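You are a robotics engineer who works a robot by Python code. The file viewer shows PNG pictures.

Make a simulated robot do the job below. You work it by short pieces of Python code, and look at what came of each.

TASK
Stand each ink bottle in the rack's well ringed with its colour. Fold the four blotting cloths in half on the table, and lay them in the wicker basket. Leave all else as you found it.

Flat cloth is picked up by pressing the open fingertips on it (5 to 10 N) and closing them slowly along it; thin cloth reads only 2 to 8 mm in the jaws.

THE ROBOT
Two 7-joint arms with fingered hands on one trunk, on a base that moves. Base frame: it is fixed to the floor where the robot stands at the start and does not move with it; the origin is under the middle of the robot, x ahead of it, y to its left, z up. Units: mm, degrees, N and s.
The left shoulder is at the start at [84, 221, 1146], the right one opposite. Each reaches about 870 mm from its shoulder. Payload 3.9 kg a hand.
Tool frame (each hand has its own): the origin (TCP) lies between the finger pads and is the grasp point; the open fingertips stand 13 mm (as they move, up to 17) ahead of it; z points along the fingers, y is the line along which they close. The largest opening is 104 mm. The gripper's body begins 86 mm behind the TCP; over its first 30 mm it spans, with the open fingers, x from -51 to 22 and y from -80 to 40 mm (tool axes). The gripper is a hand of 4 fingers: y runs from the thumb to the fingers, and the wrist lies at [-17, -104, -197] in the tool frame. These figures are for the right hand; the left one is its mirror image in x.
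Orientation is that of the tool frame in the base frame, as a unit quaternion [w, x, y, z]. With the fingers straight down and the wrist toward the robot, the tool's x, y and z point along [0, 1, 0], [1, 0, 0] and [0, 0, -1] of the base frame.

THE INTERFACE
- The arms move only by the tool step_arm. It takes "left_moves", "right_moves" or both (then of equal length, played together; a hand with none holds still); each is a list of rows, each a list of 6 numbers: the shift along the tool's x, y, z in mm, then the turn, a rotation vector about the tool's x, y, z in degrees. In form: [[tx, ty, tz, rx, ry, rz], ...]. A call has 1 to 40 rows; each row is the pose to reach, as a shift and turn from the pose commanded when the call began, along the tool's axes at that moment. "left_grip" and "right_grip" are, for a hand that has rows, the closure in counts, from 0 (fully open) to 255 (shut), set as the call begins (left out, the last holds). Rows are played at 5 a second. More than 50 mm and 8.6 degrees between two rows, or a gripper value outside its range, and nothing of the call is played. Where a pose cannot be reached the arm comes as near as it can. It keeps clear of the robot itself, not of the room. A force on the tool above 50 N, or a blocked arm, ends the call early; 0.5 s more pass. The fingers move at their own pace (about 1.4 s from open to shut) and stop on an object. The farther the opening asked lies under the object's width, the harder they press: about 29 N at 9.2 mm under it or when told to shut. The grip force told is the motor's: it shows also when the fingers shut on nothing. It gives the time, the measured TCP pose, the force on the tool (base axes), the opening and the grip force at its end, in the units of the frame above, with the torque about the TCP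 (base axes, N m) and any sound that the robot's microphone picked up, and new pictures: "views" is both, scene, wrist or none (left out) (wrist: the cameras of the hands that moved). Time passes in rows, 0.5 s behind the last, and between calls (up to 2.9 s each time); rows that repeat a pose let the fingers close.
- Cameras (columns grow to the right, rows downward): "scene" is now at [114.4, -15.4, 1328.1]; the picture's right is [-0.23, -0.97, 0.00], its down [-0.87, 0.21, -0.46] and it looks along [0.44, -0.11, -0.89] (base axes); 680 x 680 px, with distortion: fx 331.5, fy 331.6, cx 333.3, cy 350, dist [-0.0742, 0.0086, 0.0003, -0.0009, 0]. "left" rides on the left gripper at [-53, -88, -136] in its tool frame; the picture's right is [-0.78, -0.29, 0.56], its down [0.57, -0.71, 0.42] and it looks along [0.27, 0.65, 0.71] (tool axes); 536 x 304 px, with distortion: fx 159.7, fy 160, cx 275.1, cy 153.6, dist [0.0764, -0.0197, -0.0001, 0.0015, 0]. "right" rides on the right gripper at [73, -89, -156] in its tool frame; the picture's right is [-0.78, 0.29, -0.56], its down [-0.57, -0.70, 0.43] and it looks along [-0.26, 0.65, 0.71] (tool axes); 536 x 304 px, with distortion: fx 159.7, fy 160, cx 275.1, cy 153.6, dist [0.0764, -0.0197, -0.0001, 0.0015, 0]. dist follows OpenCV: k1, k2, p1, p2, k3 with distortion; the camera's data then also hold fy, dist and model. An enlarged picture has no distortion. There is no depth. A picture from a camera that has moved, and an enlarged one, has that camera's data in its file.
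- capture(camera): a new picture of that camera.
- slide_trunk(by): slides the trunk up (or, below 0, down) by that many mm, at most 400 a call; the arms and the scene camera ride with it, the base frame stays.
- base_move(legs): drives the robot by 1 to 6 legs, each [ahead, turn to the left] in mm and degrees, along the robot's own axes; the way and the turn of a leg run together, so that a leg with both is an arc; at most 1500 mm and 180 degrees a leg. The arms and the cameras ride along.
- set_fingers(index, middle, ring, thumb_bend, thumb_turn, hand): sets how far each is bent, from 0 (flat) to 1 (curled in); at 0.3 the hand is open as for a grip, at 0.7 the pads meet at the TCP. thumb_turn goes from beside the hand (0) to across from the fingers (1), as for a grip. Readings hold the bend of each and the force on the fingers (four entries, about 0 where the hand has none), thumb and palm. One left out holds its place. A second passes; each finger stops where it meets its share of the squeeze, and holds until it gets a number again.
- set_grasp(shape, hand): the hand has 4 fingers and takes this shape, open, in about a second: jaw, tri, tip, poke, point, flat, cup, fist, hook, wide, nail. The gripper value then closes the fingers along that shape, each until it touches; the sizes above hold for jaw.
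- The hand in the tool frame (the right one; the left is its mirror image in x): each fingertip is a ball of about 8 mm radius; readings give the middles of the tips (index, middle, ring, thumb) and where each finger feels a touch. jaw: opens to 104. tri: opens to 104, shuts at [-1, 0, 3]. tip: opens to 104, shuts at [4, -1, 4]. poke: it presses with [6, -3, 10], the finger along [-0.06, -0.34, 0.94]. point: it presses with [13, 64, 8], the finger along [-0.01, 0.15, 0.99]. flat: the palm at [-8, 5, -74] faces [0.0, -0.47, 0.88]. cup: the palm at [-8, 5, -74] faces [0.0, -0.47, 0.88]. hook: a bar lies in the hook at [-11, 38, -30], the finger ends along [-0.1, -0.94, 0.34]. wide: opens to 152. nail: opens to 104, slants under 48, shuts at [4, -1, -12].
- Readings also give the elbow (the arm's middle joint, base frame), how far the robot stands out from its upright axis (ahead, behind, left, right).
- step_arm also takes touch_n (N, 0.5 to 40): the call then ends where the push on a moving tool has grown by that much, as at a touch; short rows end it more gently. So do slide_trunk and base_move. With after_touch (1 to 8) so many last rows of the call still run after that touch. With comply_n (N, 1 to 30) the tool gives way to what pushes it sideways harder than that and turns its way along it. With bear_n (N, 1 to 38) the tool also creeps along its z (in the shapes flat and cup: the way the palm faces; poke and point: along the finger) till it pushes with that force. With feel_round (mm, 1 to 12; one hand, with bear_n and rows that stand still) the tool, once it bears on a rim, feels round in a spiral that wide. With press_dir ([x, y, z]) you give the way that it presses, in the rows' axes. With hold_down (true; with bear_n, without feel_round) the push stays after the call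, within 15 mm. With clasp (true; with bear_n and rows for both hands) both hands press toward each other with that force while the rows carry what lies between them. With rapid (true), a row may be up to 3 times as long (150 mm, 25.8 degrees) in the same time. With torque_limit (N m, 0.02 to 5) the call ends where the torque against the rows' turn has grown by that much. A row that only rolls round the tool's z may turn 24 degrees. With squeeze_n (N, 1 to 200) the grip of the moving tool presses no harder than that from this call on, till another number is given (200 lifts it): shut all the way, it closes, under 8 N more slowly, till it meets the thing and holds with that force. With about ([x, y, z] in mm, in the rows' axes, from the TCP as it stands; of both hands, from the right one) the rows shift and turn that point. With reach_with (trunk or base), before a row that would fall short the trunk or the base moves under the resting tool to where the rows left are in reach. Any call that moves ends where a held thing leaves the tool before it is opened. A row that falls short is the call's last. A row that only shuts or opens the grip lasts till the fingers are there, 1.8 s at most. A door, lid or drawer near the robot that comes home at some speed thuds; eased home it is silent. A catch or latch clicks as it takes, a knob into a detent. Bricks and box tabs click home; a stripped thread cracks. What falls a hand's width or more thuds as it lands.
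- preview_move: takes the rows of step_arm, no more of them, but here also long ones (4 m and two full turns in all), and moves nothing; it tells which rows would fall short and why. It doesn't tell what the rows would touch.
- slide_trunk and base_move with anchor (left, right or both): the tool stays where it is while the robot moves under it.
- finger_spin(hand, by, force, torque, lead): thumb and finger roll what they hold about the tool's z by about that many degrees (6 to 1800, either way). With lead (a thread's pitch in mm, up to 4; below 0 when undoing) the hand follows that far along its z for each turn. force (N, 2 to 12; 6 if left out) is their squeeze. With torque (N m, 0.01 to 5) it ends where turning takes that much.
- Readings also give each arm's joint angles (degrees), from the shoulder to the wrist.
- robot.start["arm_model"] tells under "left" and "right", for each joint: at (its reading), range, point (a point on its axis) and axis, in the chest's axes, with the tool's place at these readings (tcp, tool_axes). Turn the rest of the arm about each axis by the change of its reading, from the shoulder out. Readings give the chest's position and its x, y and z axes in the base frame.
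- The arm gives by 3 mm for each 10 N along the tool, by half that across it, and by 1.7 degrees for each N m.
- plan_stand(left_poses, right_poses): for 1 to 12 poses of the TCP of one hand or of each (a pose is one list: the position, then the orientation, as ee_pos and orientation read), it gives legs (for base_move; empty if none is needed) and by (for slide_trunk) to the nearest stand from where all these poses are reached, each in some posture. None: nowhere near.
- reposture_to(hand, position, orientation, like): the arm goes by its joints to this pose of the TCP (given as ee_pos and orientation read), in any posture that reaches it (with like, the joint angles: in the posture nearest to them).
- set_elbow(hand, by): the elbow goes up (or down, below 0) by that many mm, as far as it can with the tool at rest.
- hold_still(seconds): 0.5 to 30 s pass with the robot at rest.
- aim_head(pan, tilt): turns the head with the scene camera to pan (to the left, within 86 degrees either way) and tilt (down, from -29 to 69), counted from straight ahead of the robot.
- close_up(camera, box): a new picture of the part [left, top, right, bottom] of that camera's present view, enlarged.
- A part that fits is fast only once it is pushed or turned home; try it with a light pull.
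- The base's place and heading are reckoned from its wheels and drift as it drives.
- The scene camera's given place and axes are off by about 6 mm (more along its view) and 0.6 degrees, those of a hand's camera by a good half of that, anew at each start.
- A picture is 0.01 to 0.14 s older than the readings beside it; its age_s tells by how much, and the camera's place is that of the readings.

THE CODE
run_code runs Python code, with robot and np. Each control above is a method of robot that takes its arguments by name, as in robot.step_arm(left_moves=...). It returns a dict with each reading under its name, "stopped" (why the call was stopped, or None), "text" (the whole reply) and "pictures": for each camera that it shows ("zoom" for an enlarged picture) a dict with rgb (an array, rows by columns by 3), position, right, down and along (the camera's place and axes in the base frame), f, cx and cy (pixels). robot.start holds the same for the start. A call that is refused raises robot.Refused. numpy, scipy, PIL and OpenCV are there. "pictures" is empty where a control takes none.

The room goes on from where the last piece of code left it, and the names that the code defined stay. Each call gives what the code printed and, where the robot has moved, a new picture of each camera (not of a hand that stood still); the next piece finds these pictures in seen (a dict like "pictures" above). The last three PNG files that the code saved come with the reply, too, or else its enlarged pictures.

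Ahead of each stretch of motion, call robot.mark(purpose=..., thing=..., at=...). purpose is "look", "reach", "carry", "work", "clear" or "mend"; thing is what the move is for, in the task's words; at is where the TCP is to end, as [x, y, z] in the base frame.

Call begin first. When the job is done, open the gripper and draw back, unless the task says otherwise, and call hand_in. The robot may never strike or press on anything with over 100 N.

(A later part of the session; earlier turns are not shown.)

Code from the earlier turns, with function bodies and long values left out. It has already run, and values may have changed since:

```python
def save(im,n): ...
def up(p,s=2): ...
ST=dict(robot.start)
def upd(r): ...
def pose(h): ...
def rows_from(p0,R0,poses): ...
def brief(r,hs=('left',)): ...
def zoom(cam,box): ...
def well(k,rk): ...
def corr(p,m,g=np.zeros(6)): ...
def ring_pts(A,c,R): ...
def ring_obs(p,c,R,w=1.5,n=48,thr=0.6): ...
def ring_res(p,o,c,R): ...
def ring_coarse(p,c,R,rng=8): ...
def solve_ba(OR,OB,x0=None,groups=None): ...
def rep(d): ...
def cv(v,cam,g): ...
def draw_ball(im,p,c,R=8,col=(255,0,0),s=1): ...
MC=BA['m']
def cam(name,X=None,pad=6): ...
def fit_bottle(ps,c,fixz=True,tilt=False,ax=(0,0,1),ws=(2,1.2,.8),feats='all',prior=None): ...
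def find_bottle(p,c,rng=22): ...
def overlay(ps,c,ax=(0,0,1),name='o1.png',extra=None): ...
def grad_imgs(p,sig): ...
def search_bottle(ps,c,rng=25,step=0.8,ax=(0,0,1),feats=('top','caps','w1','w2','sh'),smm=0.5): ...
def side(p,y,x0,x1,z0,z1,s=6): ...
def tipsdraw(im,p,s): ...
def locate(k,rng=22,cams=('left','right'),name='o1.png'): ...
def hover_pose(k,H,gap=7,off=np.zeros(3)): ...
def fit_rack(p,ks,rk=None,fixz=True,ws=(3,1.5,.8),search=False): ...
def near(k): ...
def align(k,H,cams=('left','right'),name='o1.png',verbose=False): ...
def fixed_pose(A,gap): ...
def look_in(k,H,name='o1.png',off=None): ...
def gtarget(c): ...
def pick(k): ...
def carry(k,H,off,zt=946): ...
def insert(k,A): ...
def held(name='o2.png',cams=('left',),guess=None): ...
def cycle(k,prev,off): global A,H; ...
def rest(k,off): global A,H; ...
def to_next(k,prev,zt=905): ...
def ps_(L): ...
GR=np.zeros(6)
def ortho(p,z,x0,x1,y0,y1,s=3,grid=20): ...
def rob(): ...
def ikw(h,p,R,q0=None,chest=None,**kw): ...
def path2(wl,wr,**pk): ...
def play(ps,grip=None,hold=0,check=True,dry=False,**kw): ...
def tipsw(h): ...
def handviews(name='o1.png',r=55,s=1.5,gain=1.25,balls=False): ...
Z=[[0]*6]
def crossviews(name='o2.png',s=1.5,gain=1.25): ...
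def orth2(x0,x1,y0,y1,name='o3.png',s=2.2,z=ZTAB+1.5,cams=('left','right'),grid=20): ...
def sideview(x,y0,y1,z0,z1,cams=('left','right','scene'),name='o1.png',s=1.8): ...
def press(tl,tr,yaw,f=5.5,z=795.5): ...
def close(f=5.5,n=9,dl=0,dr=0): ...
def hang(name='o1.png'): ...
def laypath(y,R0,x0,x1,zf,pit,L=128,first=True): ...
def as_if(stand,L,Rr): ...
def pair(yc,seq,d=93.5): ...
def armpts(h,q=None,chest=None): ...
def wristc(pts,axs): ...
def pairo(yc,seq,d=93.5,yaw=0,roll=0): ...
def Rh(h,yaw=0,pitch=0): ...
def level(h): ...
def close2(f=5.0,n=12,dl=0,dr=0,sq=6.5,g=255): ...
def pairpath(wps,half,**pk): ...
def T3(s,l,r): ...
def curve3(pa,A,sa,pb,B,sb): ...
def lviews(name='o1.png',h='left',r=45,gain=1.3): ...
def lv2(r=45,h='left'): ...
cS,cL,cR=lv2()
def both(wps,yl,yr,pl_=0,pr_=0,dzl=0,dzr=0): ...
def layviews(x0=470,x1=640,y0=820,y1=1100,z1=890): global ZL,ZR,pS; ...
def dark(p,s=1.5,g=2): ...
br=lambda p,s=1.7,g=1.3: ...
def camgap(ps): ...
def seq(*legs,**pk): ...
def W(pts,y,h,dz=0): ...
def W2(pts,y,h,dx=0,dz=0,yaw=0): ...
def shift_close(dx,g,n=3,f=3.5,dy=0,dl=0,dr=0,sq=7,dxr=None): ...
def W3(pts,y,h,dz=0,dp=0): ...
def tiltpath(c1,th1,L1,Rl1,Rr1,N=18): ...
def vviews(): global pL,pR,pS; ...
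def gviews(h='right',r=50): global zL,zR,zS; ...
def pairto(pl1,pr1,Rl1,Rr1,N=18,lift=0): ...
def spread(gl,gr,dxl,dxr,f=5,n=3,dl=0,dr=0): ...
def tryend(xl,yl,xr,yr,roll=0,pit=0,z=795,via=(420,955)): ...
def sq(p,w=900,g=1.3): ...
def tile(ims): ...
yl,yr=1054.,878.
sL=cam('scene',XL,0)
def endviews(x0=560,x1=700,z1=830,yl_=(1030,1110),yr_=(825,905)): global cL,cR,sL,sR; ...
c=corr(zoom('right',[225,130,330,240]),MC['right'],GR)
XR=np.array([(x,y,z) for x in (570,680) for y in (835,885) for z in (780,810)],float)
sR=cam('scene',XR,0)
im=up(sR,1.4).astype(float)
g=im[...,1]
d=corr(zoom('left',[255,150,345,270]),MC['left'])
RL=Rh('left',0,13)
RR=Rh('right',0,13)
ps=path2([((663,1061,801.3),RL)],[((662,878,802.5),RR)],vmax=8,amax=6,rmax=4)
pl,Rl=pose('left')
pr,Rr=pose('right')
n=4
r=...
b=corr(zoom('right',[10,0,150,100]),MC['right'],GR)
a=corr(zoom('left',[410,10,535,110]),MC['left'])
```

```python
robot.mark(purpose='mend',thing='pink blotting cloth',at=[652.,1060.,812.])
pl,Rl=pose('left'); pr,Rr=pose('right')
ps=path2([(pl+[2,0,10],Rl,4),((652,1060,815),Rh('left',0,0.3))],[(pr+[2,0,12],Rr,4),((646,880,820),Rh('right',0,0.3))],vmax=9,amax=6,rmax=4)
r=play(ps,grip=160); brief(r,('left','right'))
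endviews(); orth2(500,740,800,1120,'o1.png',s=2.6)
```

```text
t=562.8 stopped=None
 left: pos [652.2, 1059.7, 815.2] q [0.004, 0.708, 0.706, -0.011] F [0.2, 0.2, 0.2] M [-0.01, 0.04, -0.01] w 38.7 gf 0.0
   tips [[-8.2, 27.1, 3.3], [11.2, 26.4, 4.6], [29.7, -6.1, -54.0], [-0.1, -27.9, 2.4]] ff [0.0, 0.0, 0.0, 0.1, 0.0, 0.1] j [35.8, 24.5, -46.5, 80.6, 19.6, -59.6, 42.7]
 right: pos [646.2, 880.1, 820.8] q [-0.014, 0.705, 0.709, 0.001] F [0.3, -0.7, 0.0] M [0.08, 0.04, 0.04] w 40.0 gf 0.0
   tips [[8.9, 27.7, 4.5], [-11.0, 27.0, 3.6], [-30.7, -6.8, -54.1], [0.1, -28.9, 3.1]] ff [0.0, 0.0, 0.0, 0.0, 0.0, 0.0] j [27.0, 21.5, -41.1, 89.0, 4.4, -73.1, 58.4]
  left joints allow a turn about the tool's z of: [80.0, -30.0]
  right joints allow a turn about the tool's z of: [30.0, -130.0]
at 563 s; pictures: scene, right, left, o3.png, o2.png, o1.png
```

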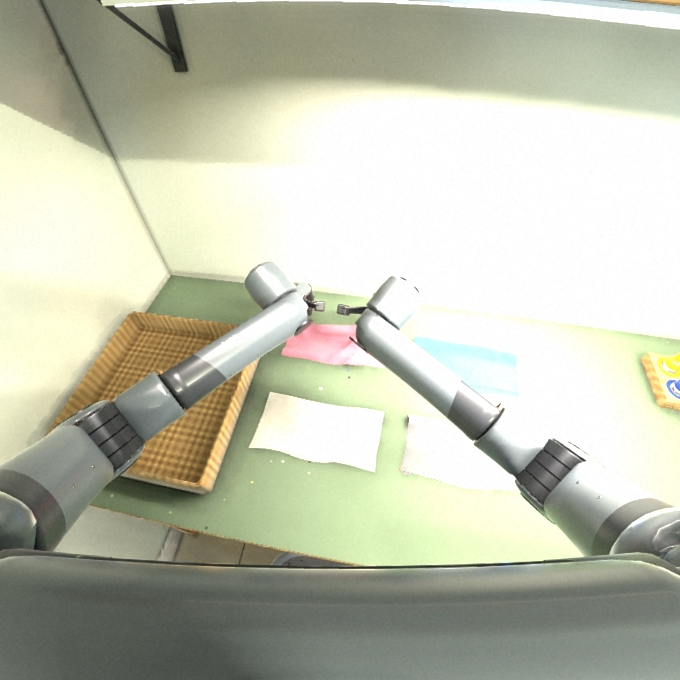

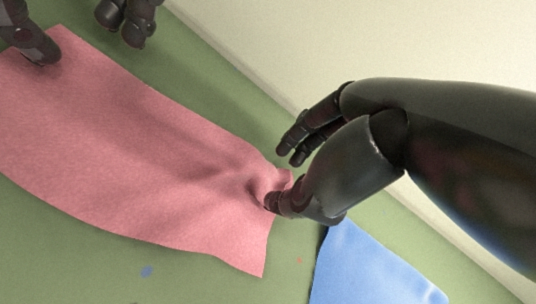

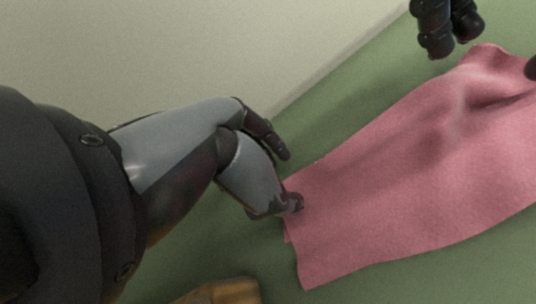

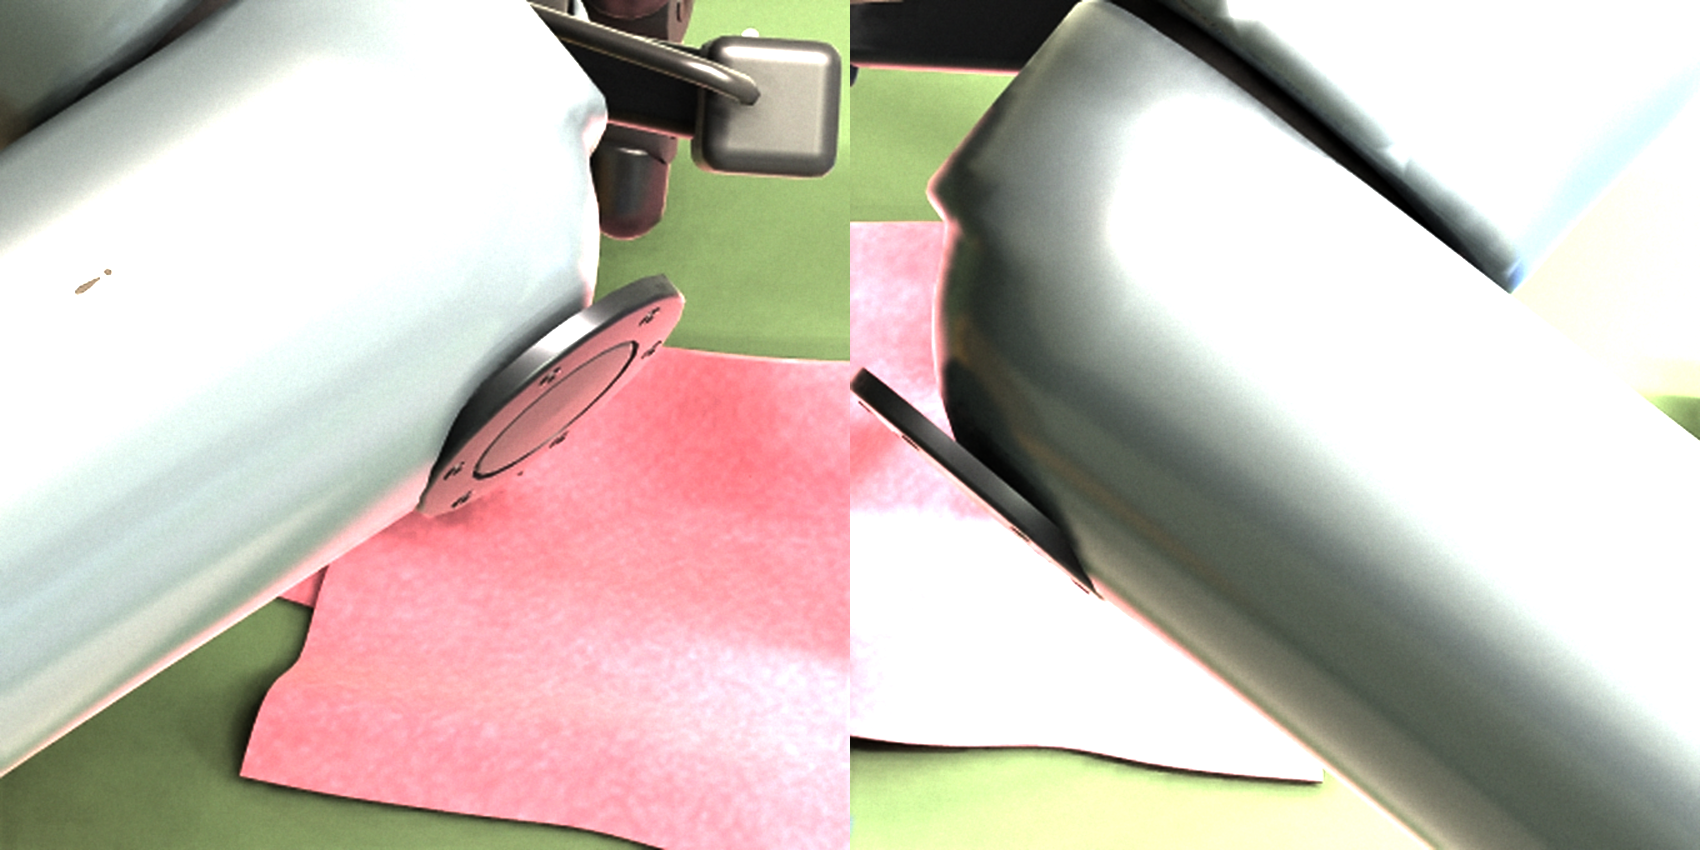

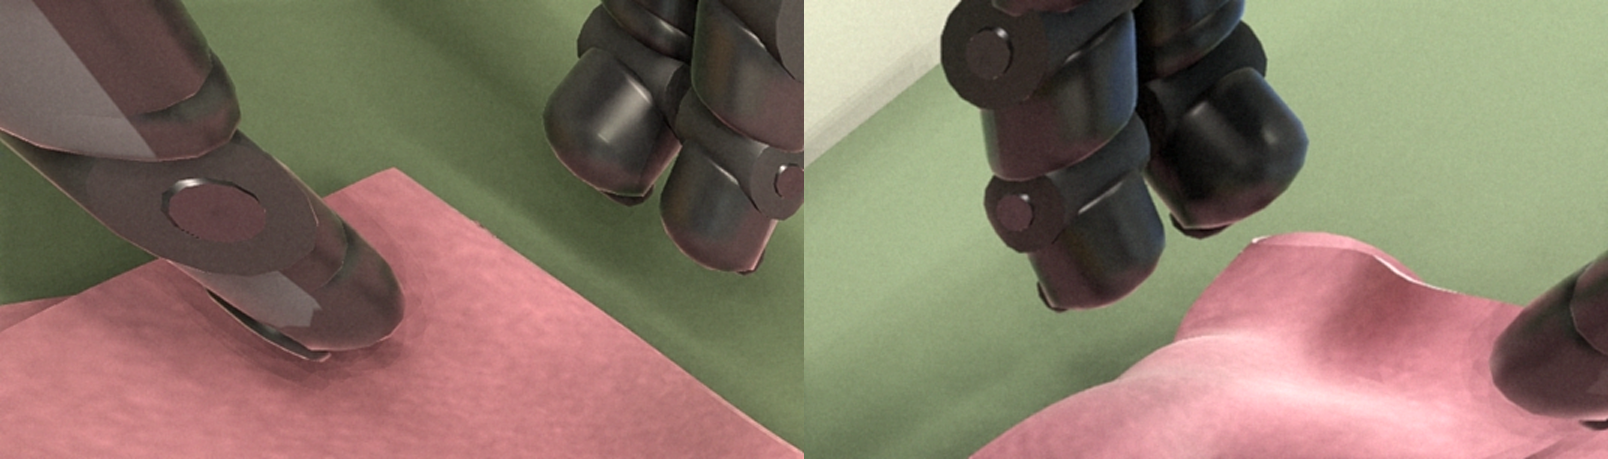

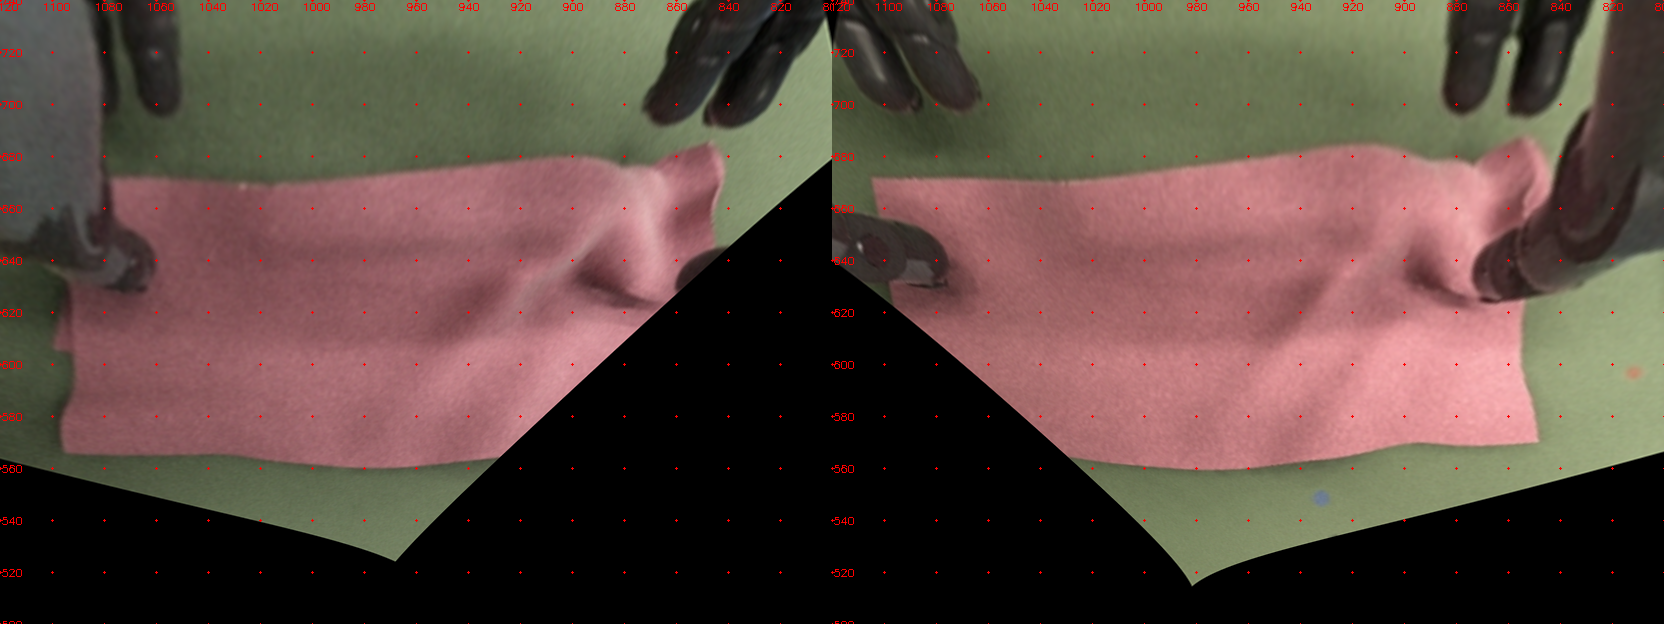

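```python
import linecache
print(pose('left')[0],pose('right')[0], ST['left_elbow'], ST['right_elbow'])
layviews(540,700,820,1110,830)
```

```text
[ 652.2 1059.7  815.2] [646.2 880.1 820.8] [229.1, 1219.0, 1017.0] [293.1, 620.9, 988.0]
at 563 s; pictures: o3.png, o1.png, o2.png
```

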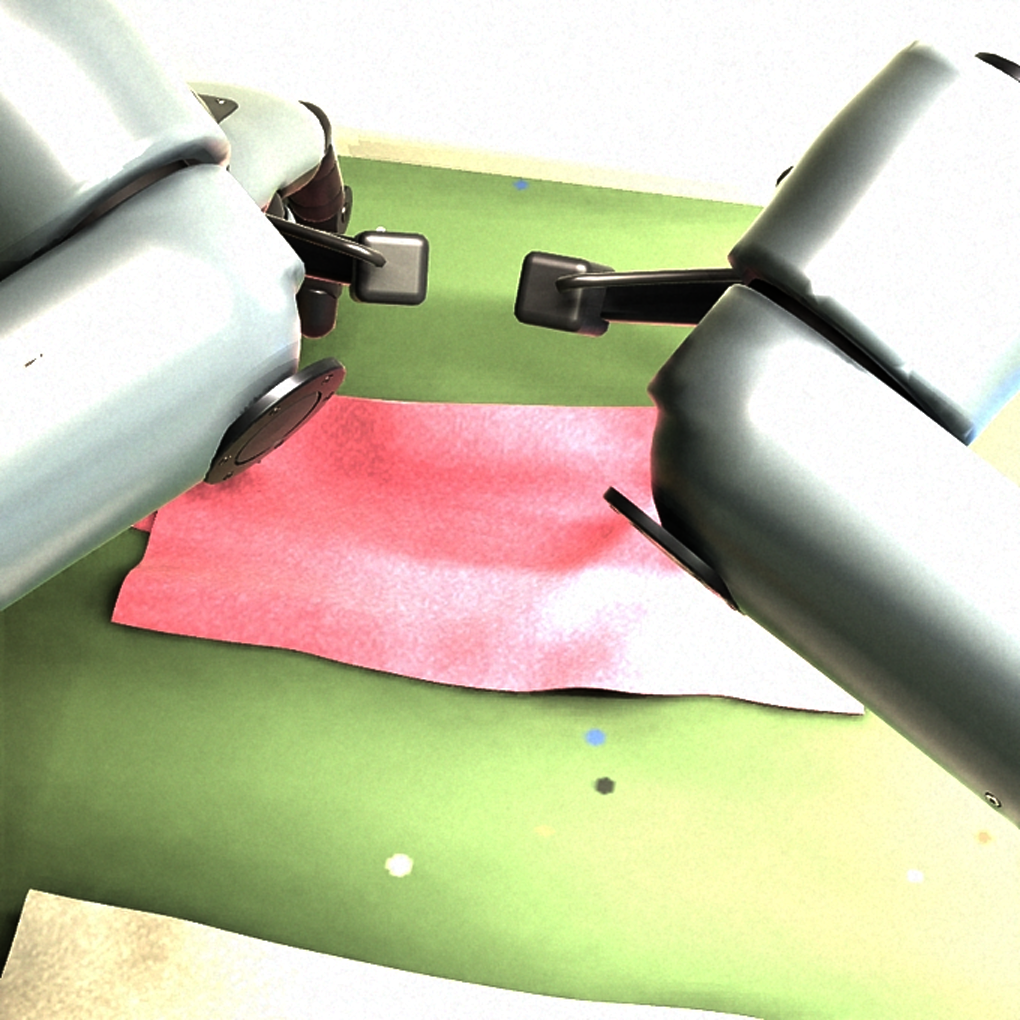

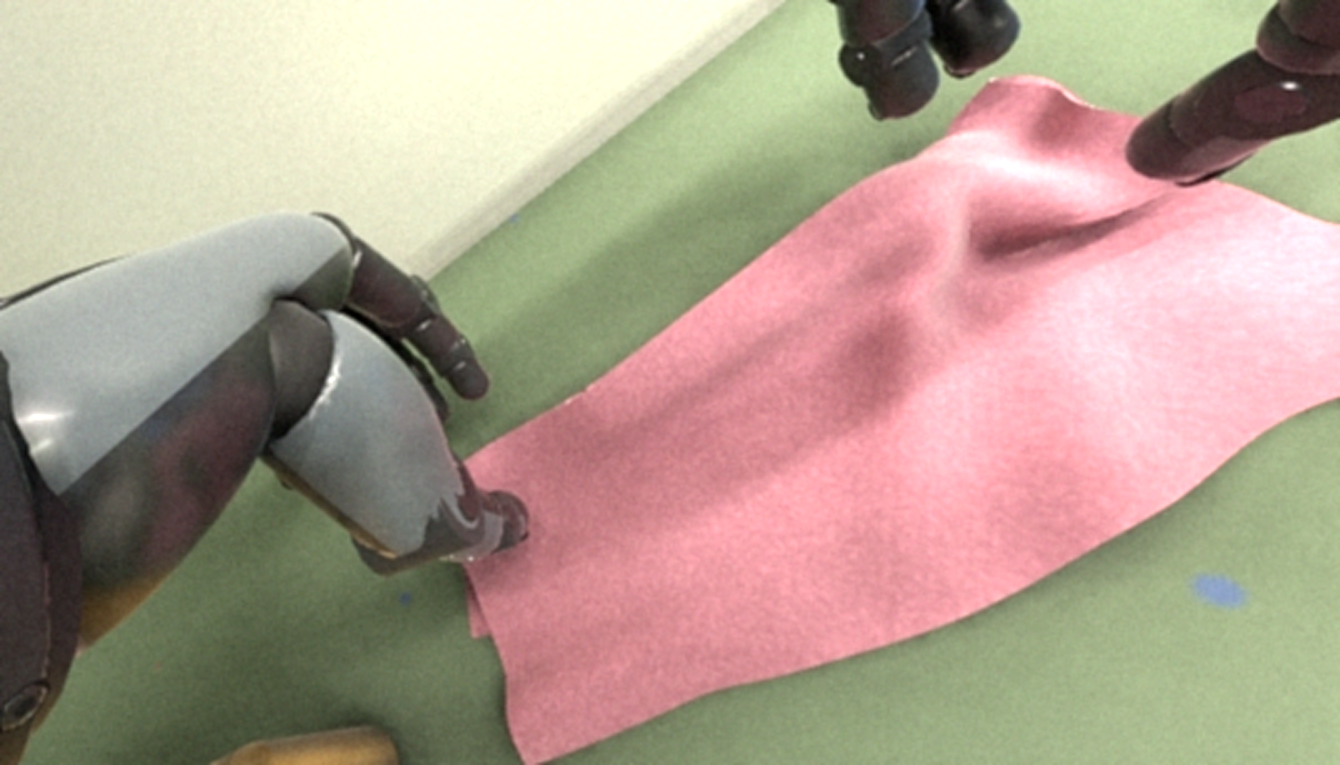

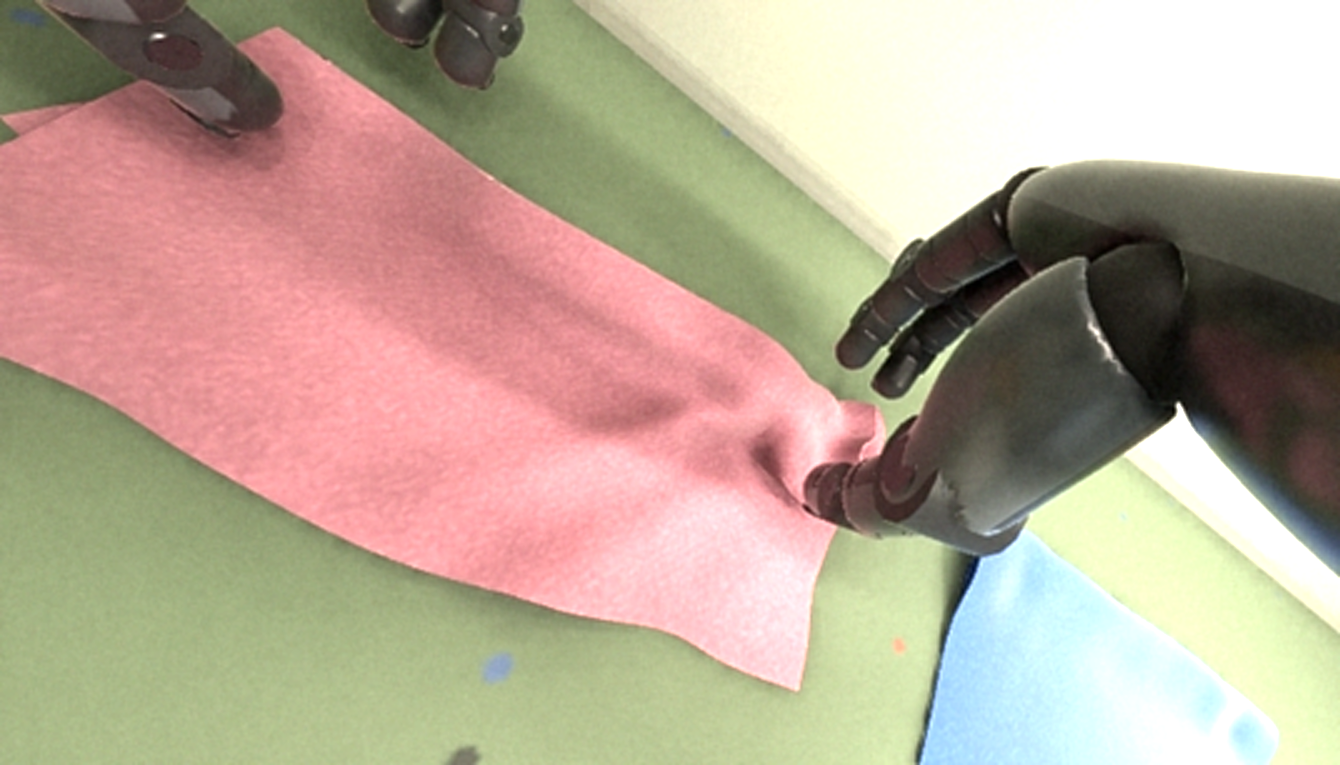

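```python
print(ST['clock']); print(tipsw('left').round(1)); print(tipsw('right').round(1))
orth2(540,720,820,1120,'o3.png',s=2.4)
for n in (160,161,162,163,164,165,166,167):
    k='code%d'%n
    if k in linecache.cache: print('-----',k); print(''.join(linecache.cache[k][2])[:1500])
```

```text
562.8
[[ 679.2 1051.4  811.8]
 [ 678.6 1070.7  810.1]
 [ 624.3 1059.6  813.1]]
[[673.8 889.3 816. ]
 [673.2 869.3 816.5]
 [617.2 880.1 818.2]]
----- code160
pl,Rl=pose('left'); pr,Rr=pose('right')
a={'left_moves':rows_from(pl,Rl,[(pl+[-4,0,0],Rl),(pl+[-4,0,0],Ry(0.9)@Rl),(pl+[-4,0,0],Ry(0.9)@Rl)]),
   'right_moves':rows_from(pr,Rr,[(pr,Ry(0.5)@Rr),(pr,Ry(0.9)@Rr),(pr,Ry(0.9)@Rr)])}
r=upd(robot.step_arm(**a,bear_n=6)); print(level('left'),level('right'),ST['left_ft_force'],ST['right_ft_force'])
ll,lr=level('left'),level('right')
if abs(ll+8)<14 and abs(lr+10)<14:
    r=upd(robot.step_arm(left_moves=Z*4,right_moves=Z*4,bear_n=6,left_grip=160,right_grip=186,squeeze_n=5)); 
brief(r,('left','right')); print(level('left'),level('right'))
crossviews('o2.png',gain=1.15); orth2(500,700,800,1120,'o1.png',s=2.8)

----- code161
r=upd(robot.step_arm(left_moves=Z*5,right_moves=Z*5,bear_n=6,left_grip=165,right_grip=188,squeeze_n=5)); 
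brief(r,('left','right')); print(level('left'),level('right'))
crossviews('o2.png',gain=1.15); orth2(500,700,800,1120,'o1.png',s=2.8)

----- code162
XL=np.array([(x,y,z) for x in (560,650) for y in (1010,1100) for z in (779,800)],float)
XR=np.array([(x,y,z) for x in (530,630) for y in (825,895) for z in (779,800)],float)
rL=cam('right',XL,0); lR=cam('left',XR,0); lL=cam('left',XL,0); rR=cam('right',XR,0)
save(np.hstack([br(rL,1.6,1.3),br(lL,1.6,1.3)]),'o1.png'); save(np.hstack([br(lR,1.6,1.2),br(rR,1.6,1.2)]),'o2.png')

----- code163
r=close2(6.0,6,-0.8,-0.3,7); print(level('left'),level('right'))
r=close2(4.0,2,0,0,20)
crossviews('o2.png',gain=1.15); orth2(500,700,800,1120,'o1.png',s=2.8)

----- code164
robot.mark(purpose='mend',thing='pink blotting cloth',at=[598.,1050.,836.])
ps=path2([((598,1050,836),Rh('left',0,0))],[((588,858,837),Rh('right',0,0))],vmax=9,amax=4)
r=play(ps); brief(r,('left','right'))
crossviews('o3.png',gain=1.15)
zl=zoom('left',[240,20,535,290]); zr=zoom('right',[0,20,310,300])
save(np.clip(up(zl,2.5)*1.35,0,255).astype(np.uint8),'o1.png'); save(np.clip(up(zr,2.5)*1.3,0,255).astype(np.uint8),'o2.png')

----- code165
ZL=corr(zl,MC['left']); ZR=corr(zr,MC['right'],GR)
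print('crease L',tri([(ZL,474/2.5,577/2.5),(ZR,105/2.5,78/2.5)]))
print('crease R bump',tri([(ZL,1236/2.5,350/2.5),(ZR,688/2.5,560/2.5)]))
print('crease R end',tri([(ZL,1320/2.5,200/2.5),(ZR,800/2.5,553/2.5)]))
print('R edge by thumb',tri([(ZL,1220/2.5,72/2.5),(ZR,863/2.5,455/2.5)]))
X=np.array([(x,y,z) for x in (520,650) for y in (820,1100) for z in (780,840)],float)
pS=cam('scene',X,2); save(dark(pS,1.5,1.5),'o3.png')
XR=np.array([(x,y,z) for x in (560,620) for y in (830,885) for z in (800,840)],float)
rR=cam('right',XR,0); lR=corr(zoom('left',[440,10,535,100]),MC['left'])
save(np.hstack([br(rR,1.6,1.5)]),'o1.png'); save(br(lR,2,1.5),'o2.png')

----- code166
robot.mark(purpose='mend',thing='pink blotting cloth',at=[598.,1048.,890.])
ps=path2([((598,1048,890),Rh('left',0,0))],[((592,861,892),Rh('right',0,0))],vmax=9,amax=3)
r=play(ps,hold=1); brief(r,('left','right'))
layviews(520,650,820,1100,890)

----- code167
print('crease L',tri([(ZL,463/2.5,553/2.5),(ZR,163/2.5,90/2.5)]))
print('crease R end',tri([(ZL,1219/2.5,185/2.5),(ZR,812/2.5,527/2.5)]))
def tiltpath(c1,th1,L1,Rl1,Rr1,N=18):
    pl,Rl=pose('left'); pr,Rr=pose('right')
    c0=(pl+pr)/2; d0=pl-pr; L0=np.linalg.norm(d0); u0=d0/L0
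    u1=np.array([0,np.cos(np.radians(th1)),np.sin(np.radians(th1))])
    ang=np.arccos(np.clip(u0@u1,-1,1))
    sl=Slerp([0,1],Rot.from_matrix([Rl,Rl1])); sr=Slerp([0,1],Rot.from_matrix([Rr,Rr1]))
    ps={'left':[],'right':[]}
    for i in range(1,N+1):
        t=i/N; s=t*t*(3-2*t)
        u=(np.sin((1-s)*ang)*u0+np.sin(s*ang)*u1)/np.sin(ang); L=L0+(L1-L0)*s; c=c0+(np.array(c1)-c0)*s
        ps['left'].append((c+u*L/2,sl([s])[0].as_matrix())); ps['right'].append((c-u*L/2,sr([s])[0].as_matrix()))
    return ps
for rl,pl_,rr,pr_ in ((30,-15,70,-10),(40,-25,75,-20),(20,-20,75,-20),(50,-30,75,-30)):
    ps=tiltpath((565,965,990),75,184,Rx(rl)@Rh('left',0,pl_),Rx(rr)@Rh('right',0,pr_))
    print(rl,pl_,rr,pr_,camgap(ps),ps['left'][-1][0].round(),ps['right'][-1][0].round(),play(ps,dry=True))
at 563 s; pictures: o3.png
```

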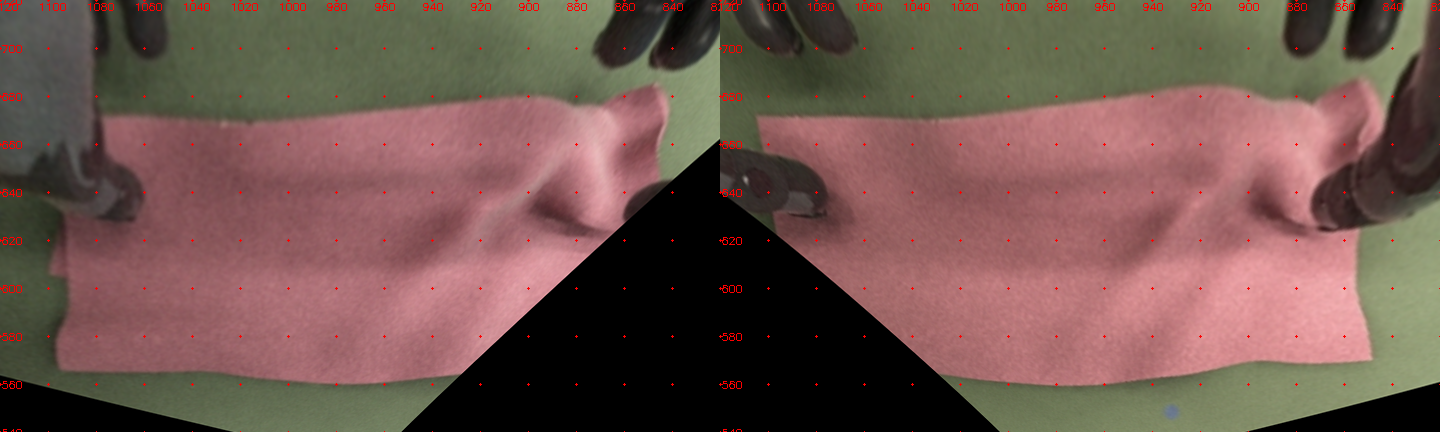

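```python
robot.mark(purpose='reach',thing='pink blotting cloth',at=[652.,1060.,793.])
ps=path2([((652,1060,796),Rh('left',0,0))],[((648.5,881,796.5),Rh('right',0,0))],vmax=12,amax=6)
r=play(ps,left_grip=160,right_grip=145,squeeze_n=5)
r=upd(robot.step_arm(left_moves=Z*4,right_moves=Z*4,bear_n=4.5))
brief(r,('left','right')); print(level('left'),level('right')); print(tipsw('left').round(1)); print(tipsw('right').round(1))
crossviews('o2.png',gain=1.15); orth2(540,720,820,1120,'o3.png',s=2.4)
```

```text
t=565.4 stopped=None
 left: pos [651.3, 1060.5, 791.5] q [0.004, 0.708, 0.706, -0.01] F [0.6, 0.6, 3.4] M [0.01, 0.08, -0.02] w 39.0 gf 0.0
   tips [[-8.2, 27.1, 3.3], [11.1, 27.5, 3.4], [29.7, -6.1, -54.0], [-0.1, -27.9, 2.4]] ff [0.0, 0.6, 0.0, 0.0, 0.0, 0.1] j [35.2, 23.1, -47.4, 76.8, 18.4, -56.1, 42.8]
 right: pos [648.3, 881.6, 792.6] q [-0.014, 0.708, 0.706, 0.01] F [0.0, -1.2, 6.4] M [0.1, 0.26, 0.07] w 44.5 gf 0.0
   tips [[10.0, 29.9, 4.2], [-11.3, 30.2, 4.8], [-30.7, -6.8, -54.1], [-0.2, -30.7, 3.0]] ff [0.0, 0.0, 0.1, 0.0, 0.0, 0.1] j [26.5, 20.9, -43.0, 84.5, 2.8, -68.0, 61.1]
  left_mean force: [0.37, 0.21, 1.49]
  left_touch: [None, [16.3, 26.5, 12.7], None, None]
  right_mean force: [0.32, -0.89, 2.44]
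  left joints allow a turn about the tool's z of: [80.0, -30.0]
  right joints allow a turn about the tool's z of: [30.0, -120.0]
-25.6 -40.6
[[ 678.3 1052.2  788.1]
 [ 678.8 1071.5  787.6]
 [ 623.4 1060.4  789.3]]
[[678.2 891.7 788.6]
 [678.4 870.4 787.2]
 [617.6 881.6 789.8]]
at 565 s; pictures: scene, right, left, o2.png, o3.png
```

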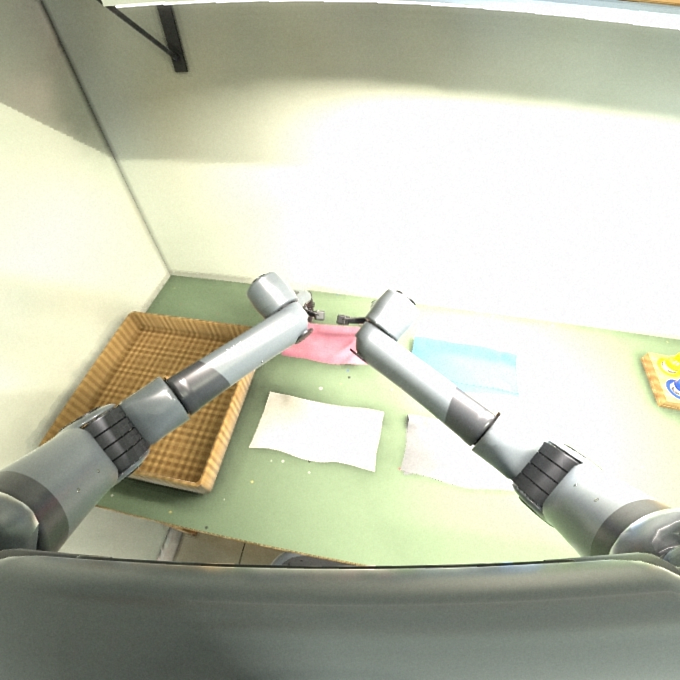

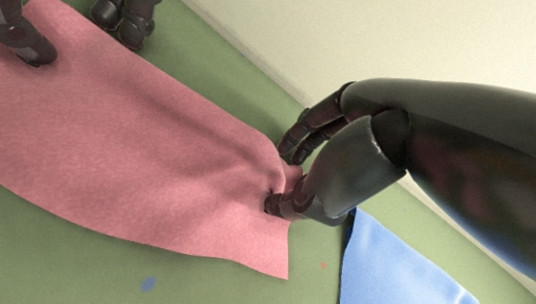

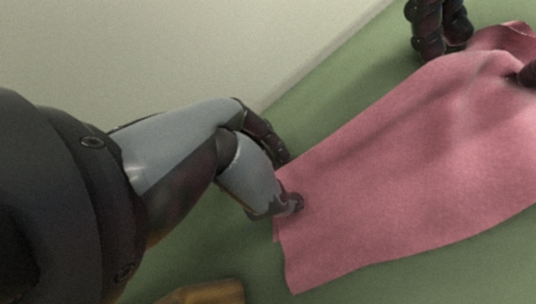

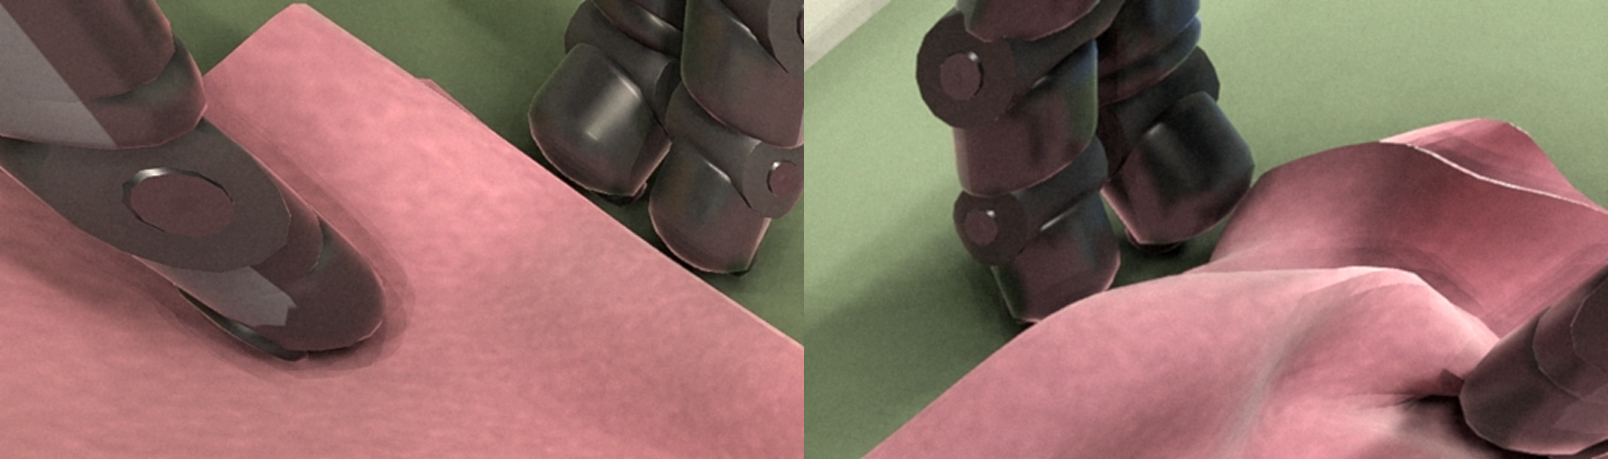

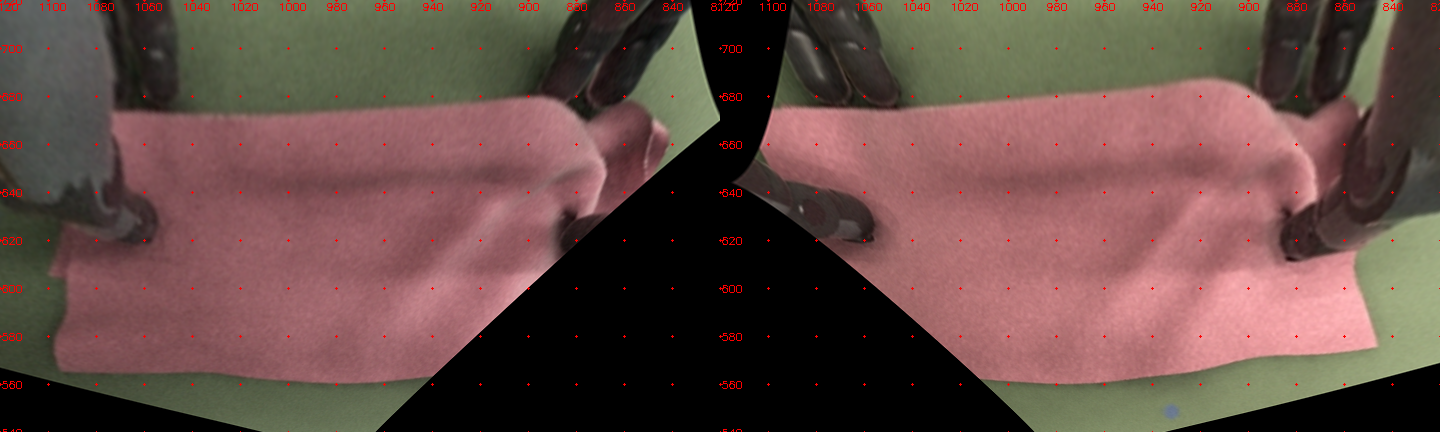

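```python
robot.mark(purpose='reach',thing='pink blotting cloth',at=[633.,1060.,793.])
r=shift_close(-8.5,200,n=4,f=4.0,dl=-2.0,dr=0.6,sq=6,dxr=-11.5)
brief(r,('left','right')); print(level('left'),level('right')); print(tipsw('left').round(1)); print(tipsw('right').round(1))
crossviews('o2.png',gain=1.15); orth2(540,720,820,1120,'o3.png',s=2.4)
```

```text
t=566.7 stopped=None
 left: pos [643.0, 1059.6, 791.4] q [0.018, 0.706, 0.708, 0.002] F [-0.9, 0.0, 2.7] M [0.04, 0.09, 0.0] w 22.4 gf 4.2
   tips [[-7.9, 15.3, 2.1], [11.4, 15.9, 3.0], [30.3, -7.6, -57.5], [-0.5, -16.6, 1.8]] ff [0.0, 0.1, 0.0, 0.1, 0.0, 0.0] j [32.3, 24.2, -47.2, 80.3, 14.8, -55.3, 44.9]
 right: pos [637.3, 881.2, 791.3] q [-0.016, 0.708, 0.706, 0.006] F [1.1, -0.3, 2.7] M [0.07, 0.03, 0.06] w 26.1 gf 6.0
   tips [[9.3, 19.2, 2.6], [-10.9, 18.5, 2.9], [-29.9, -6.9, -60.4], [0.4, -15.1, 0.6]] ff [0.0, 0.0, 0.1, 0.1, 0.0, 0.0] j [25.1, 21.2, -43.1, 86.7, 2.3, -69.2, 61.3]
  left joints allow a turn about the tool's z of: [90.0, -20.0]
  right joints allow a turn about the tool's z of: [30.0, -120.0]
-29.3 -16.0
[[ 658.4 1051.7  789.9]
 [ 658.9 1071.   788.6]
 [ 626.5 1059.   789.1]]
[[656.5 890.5 788.7]
 [655.7 870.3 787.8]
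 [622.2 881.7 790.9]]
at 567 s; pictures: scene, right, left, o2.png, o3.png
```

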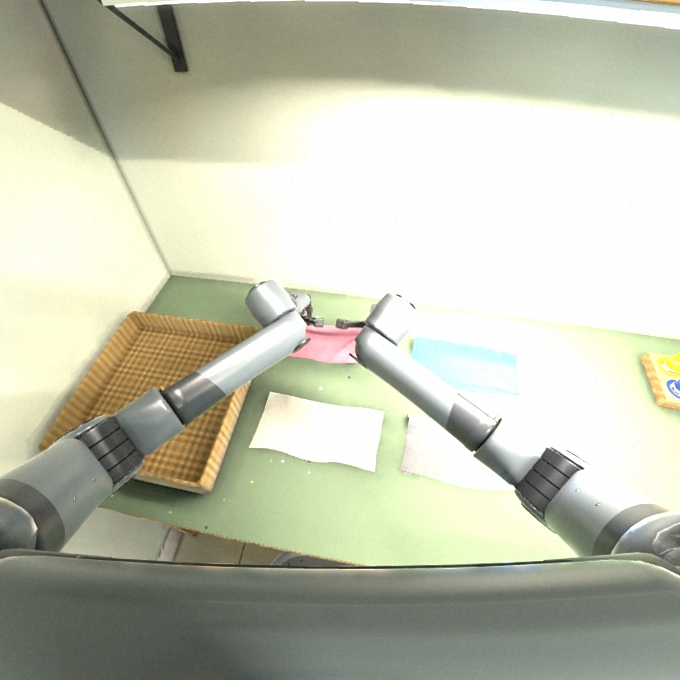

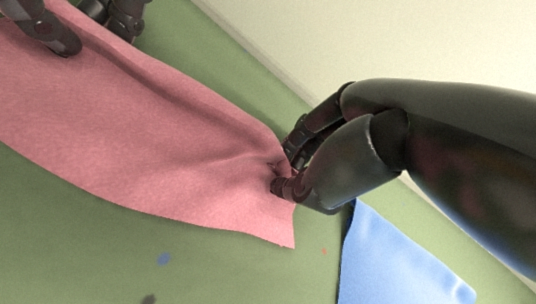

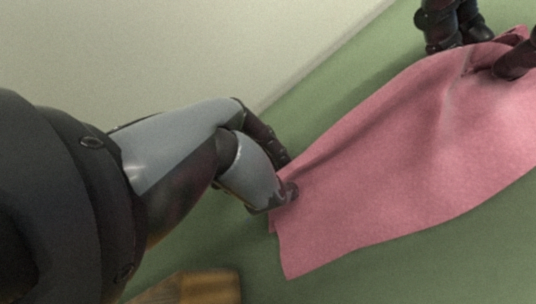

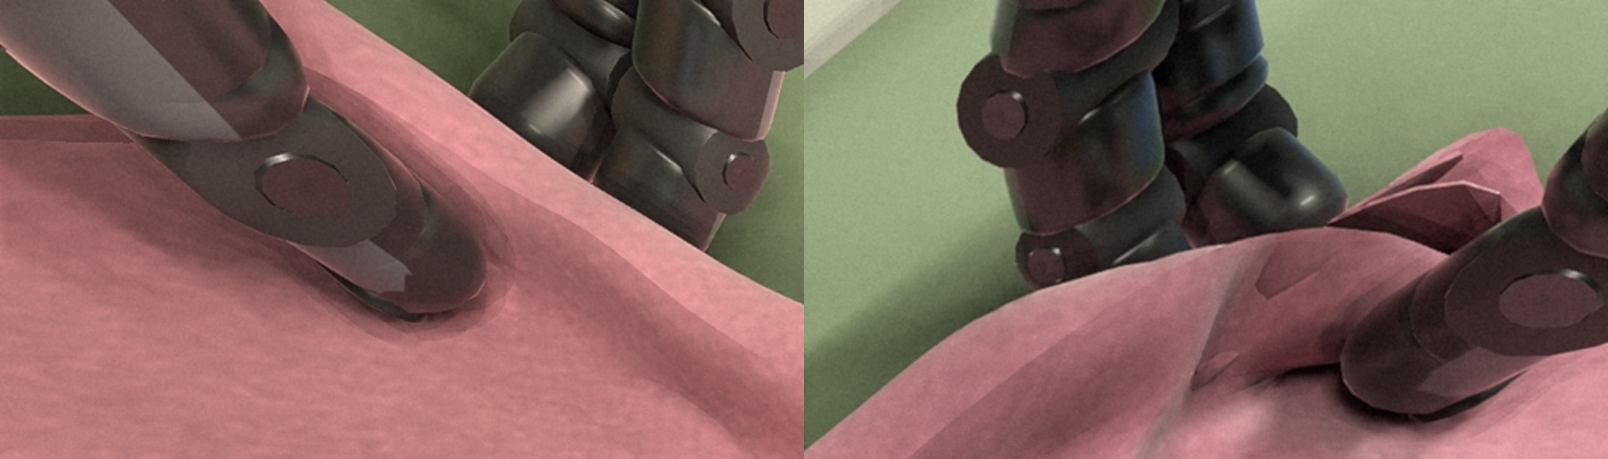

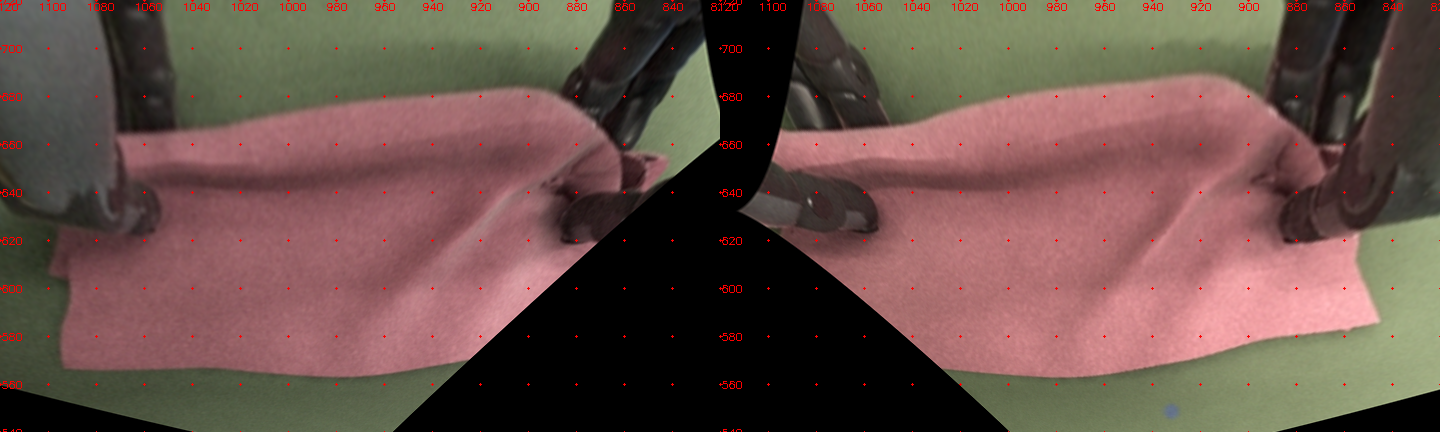

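```python
r=shift_close(-8,255,n=6,f=4.0,dl=0,dr=-0.3,sq=7,dxr=-8)
print(level('left'),level('right'),ST['left_grip_width'],ST['right_grip_width'])
r=close2(3.0,2,0,0,20)
print(tipsw('left').round(1)); print(tipsw('right').round(1))
crossviews('o2.png',gain=1.15); orth2(540,720,820,1120,'o3.png',s=2.4)
```

```text
-17.1 -2.8 8.7 13.3
t=569.9 stopped=None
 left: pos [635.6, 1059.9, 790.7] q [0.019, 0.706, 0.708, 0.003] F [1.4, -0.4, 3.9] M [0.02, 0.0, 0.01] w 4.8 gf 20.3
   tips [[-7.2, 8.5, 2.9], [11.2, 6.0, 3.2], [30.3, -3.9, -64.2], [0.1, -8.3, 0.8]] ff [0.0, 0.0, 0.0, 0.0, 0.1, 0.0] j [30.9, 24.8, -47.1, 82.3, 13.9, -55.6, 45.4]
 right: pos [630.0, 881.3, 791.6] q [-0.015, 0.708, 0.706, 0.009] F [2.0, -0.1, 3.8] M [0.06, -0.01, 0.07] w 9.2 gf 20.6
   tips [[8.0, 11.4, 3.3], [-10.5, 10.9, 1.8], [-31.0, -3.9, -64.0], [0.2, -6.3, 0.7]] ff [0.1, 0.1, 0.0, 0.1, 0.1, 0.0] j [23.9, 21.5, -43.3, 88.4, 1.2, -69.6, 61.8]
  left_mean force: [1.38, -0.46, 3.56]
  right_mean force: [2.1, -0.08, 3.62]
  left joints allow a turn about the tool's z of: [90.0, -20.0]
  right joints allow a turn about the tool's z of: [30.0, -130.0]
[[ 644.2 1052.7  788.2]
 [ 641.7 1071.   787.4]
 [ 627.3 1060.   789.6]]
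[[641.4 889.4 788.5]
 [640.9 870.8 789.4]
 [623.7 881.5 791. ]]
at 571 s; pictures: scene, right, left, o2.png, o3.png
```

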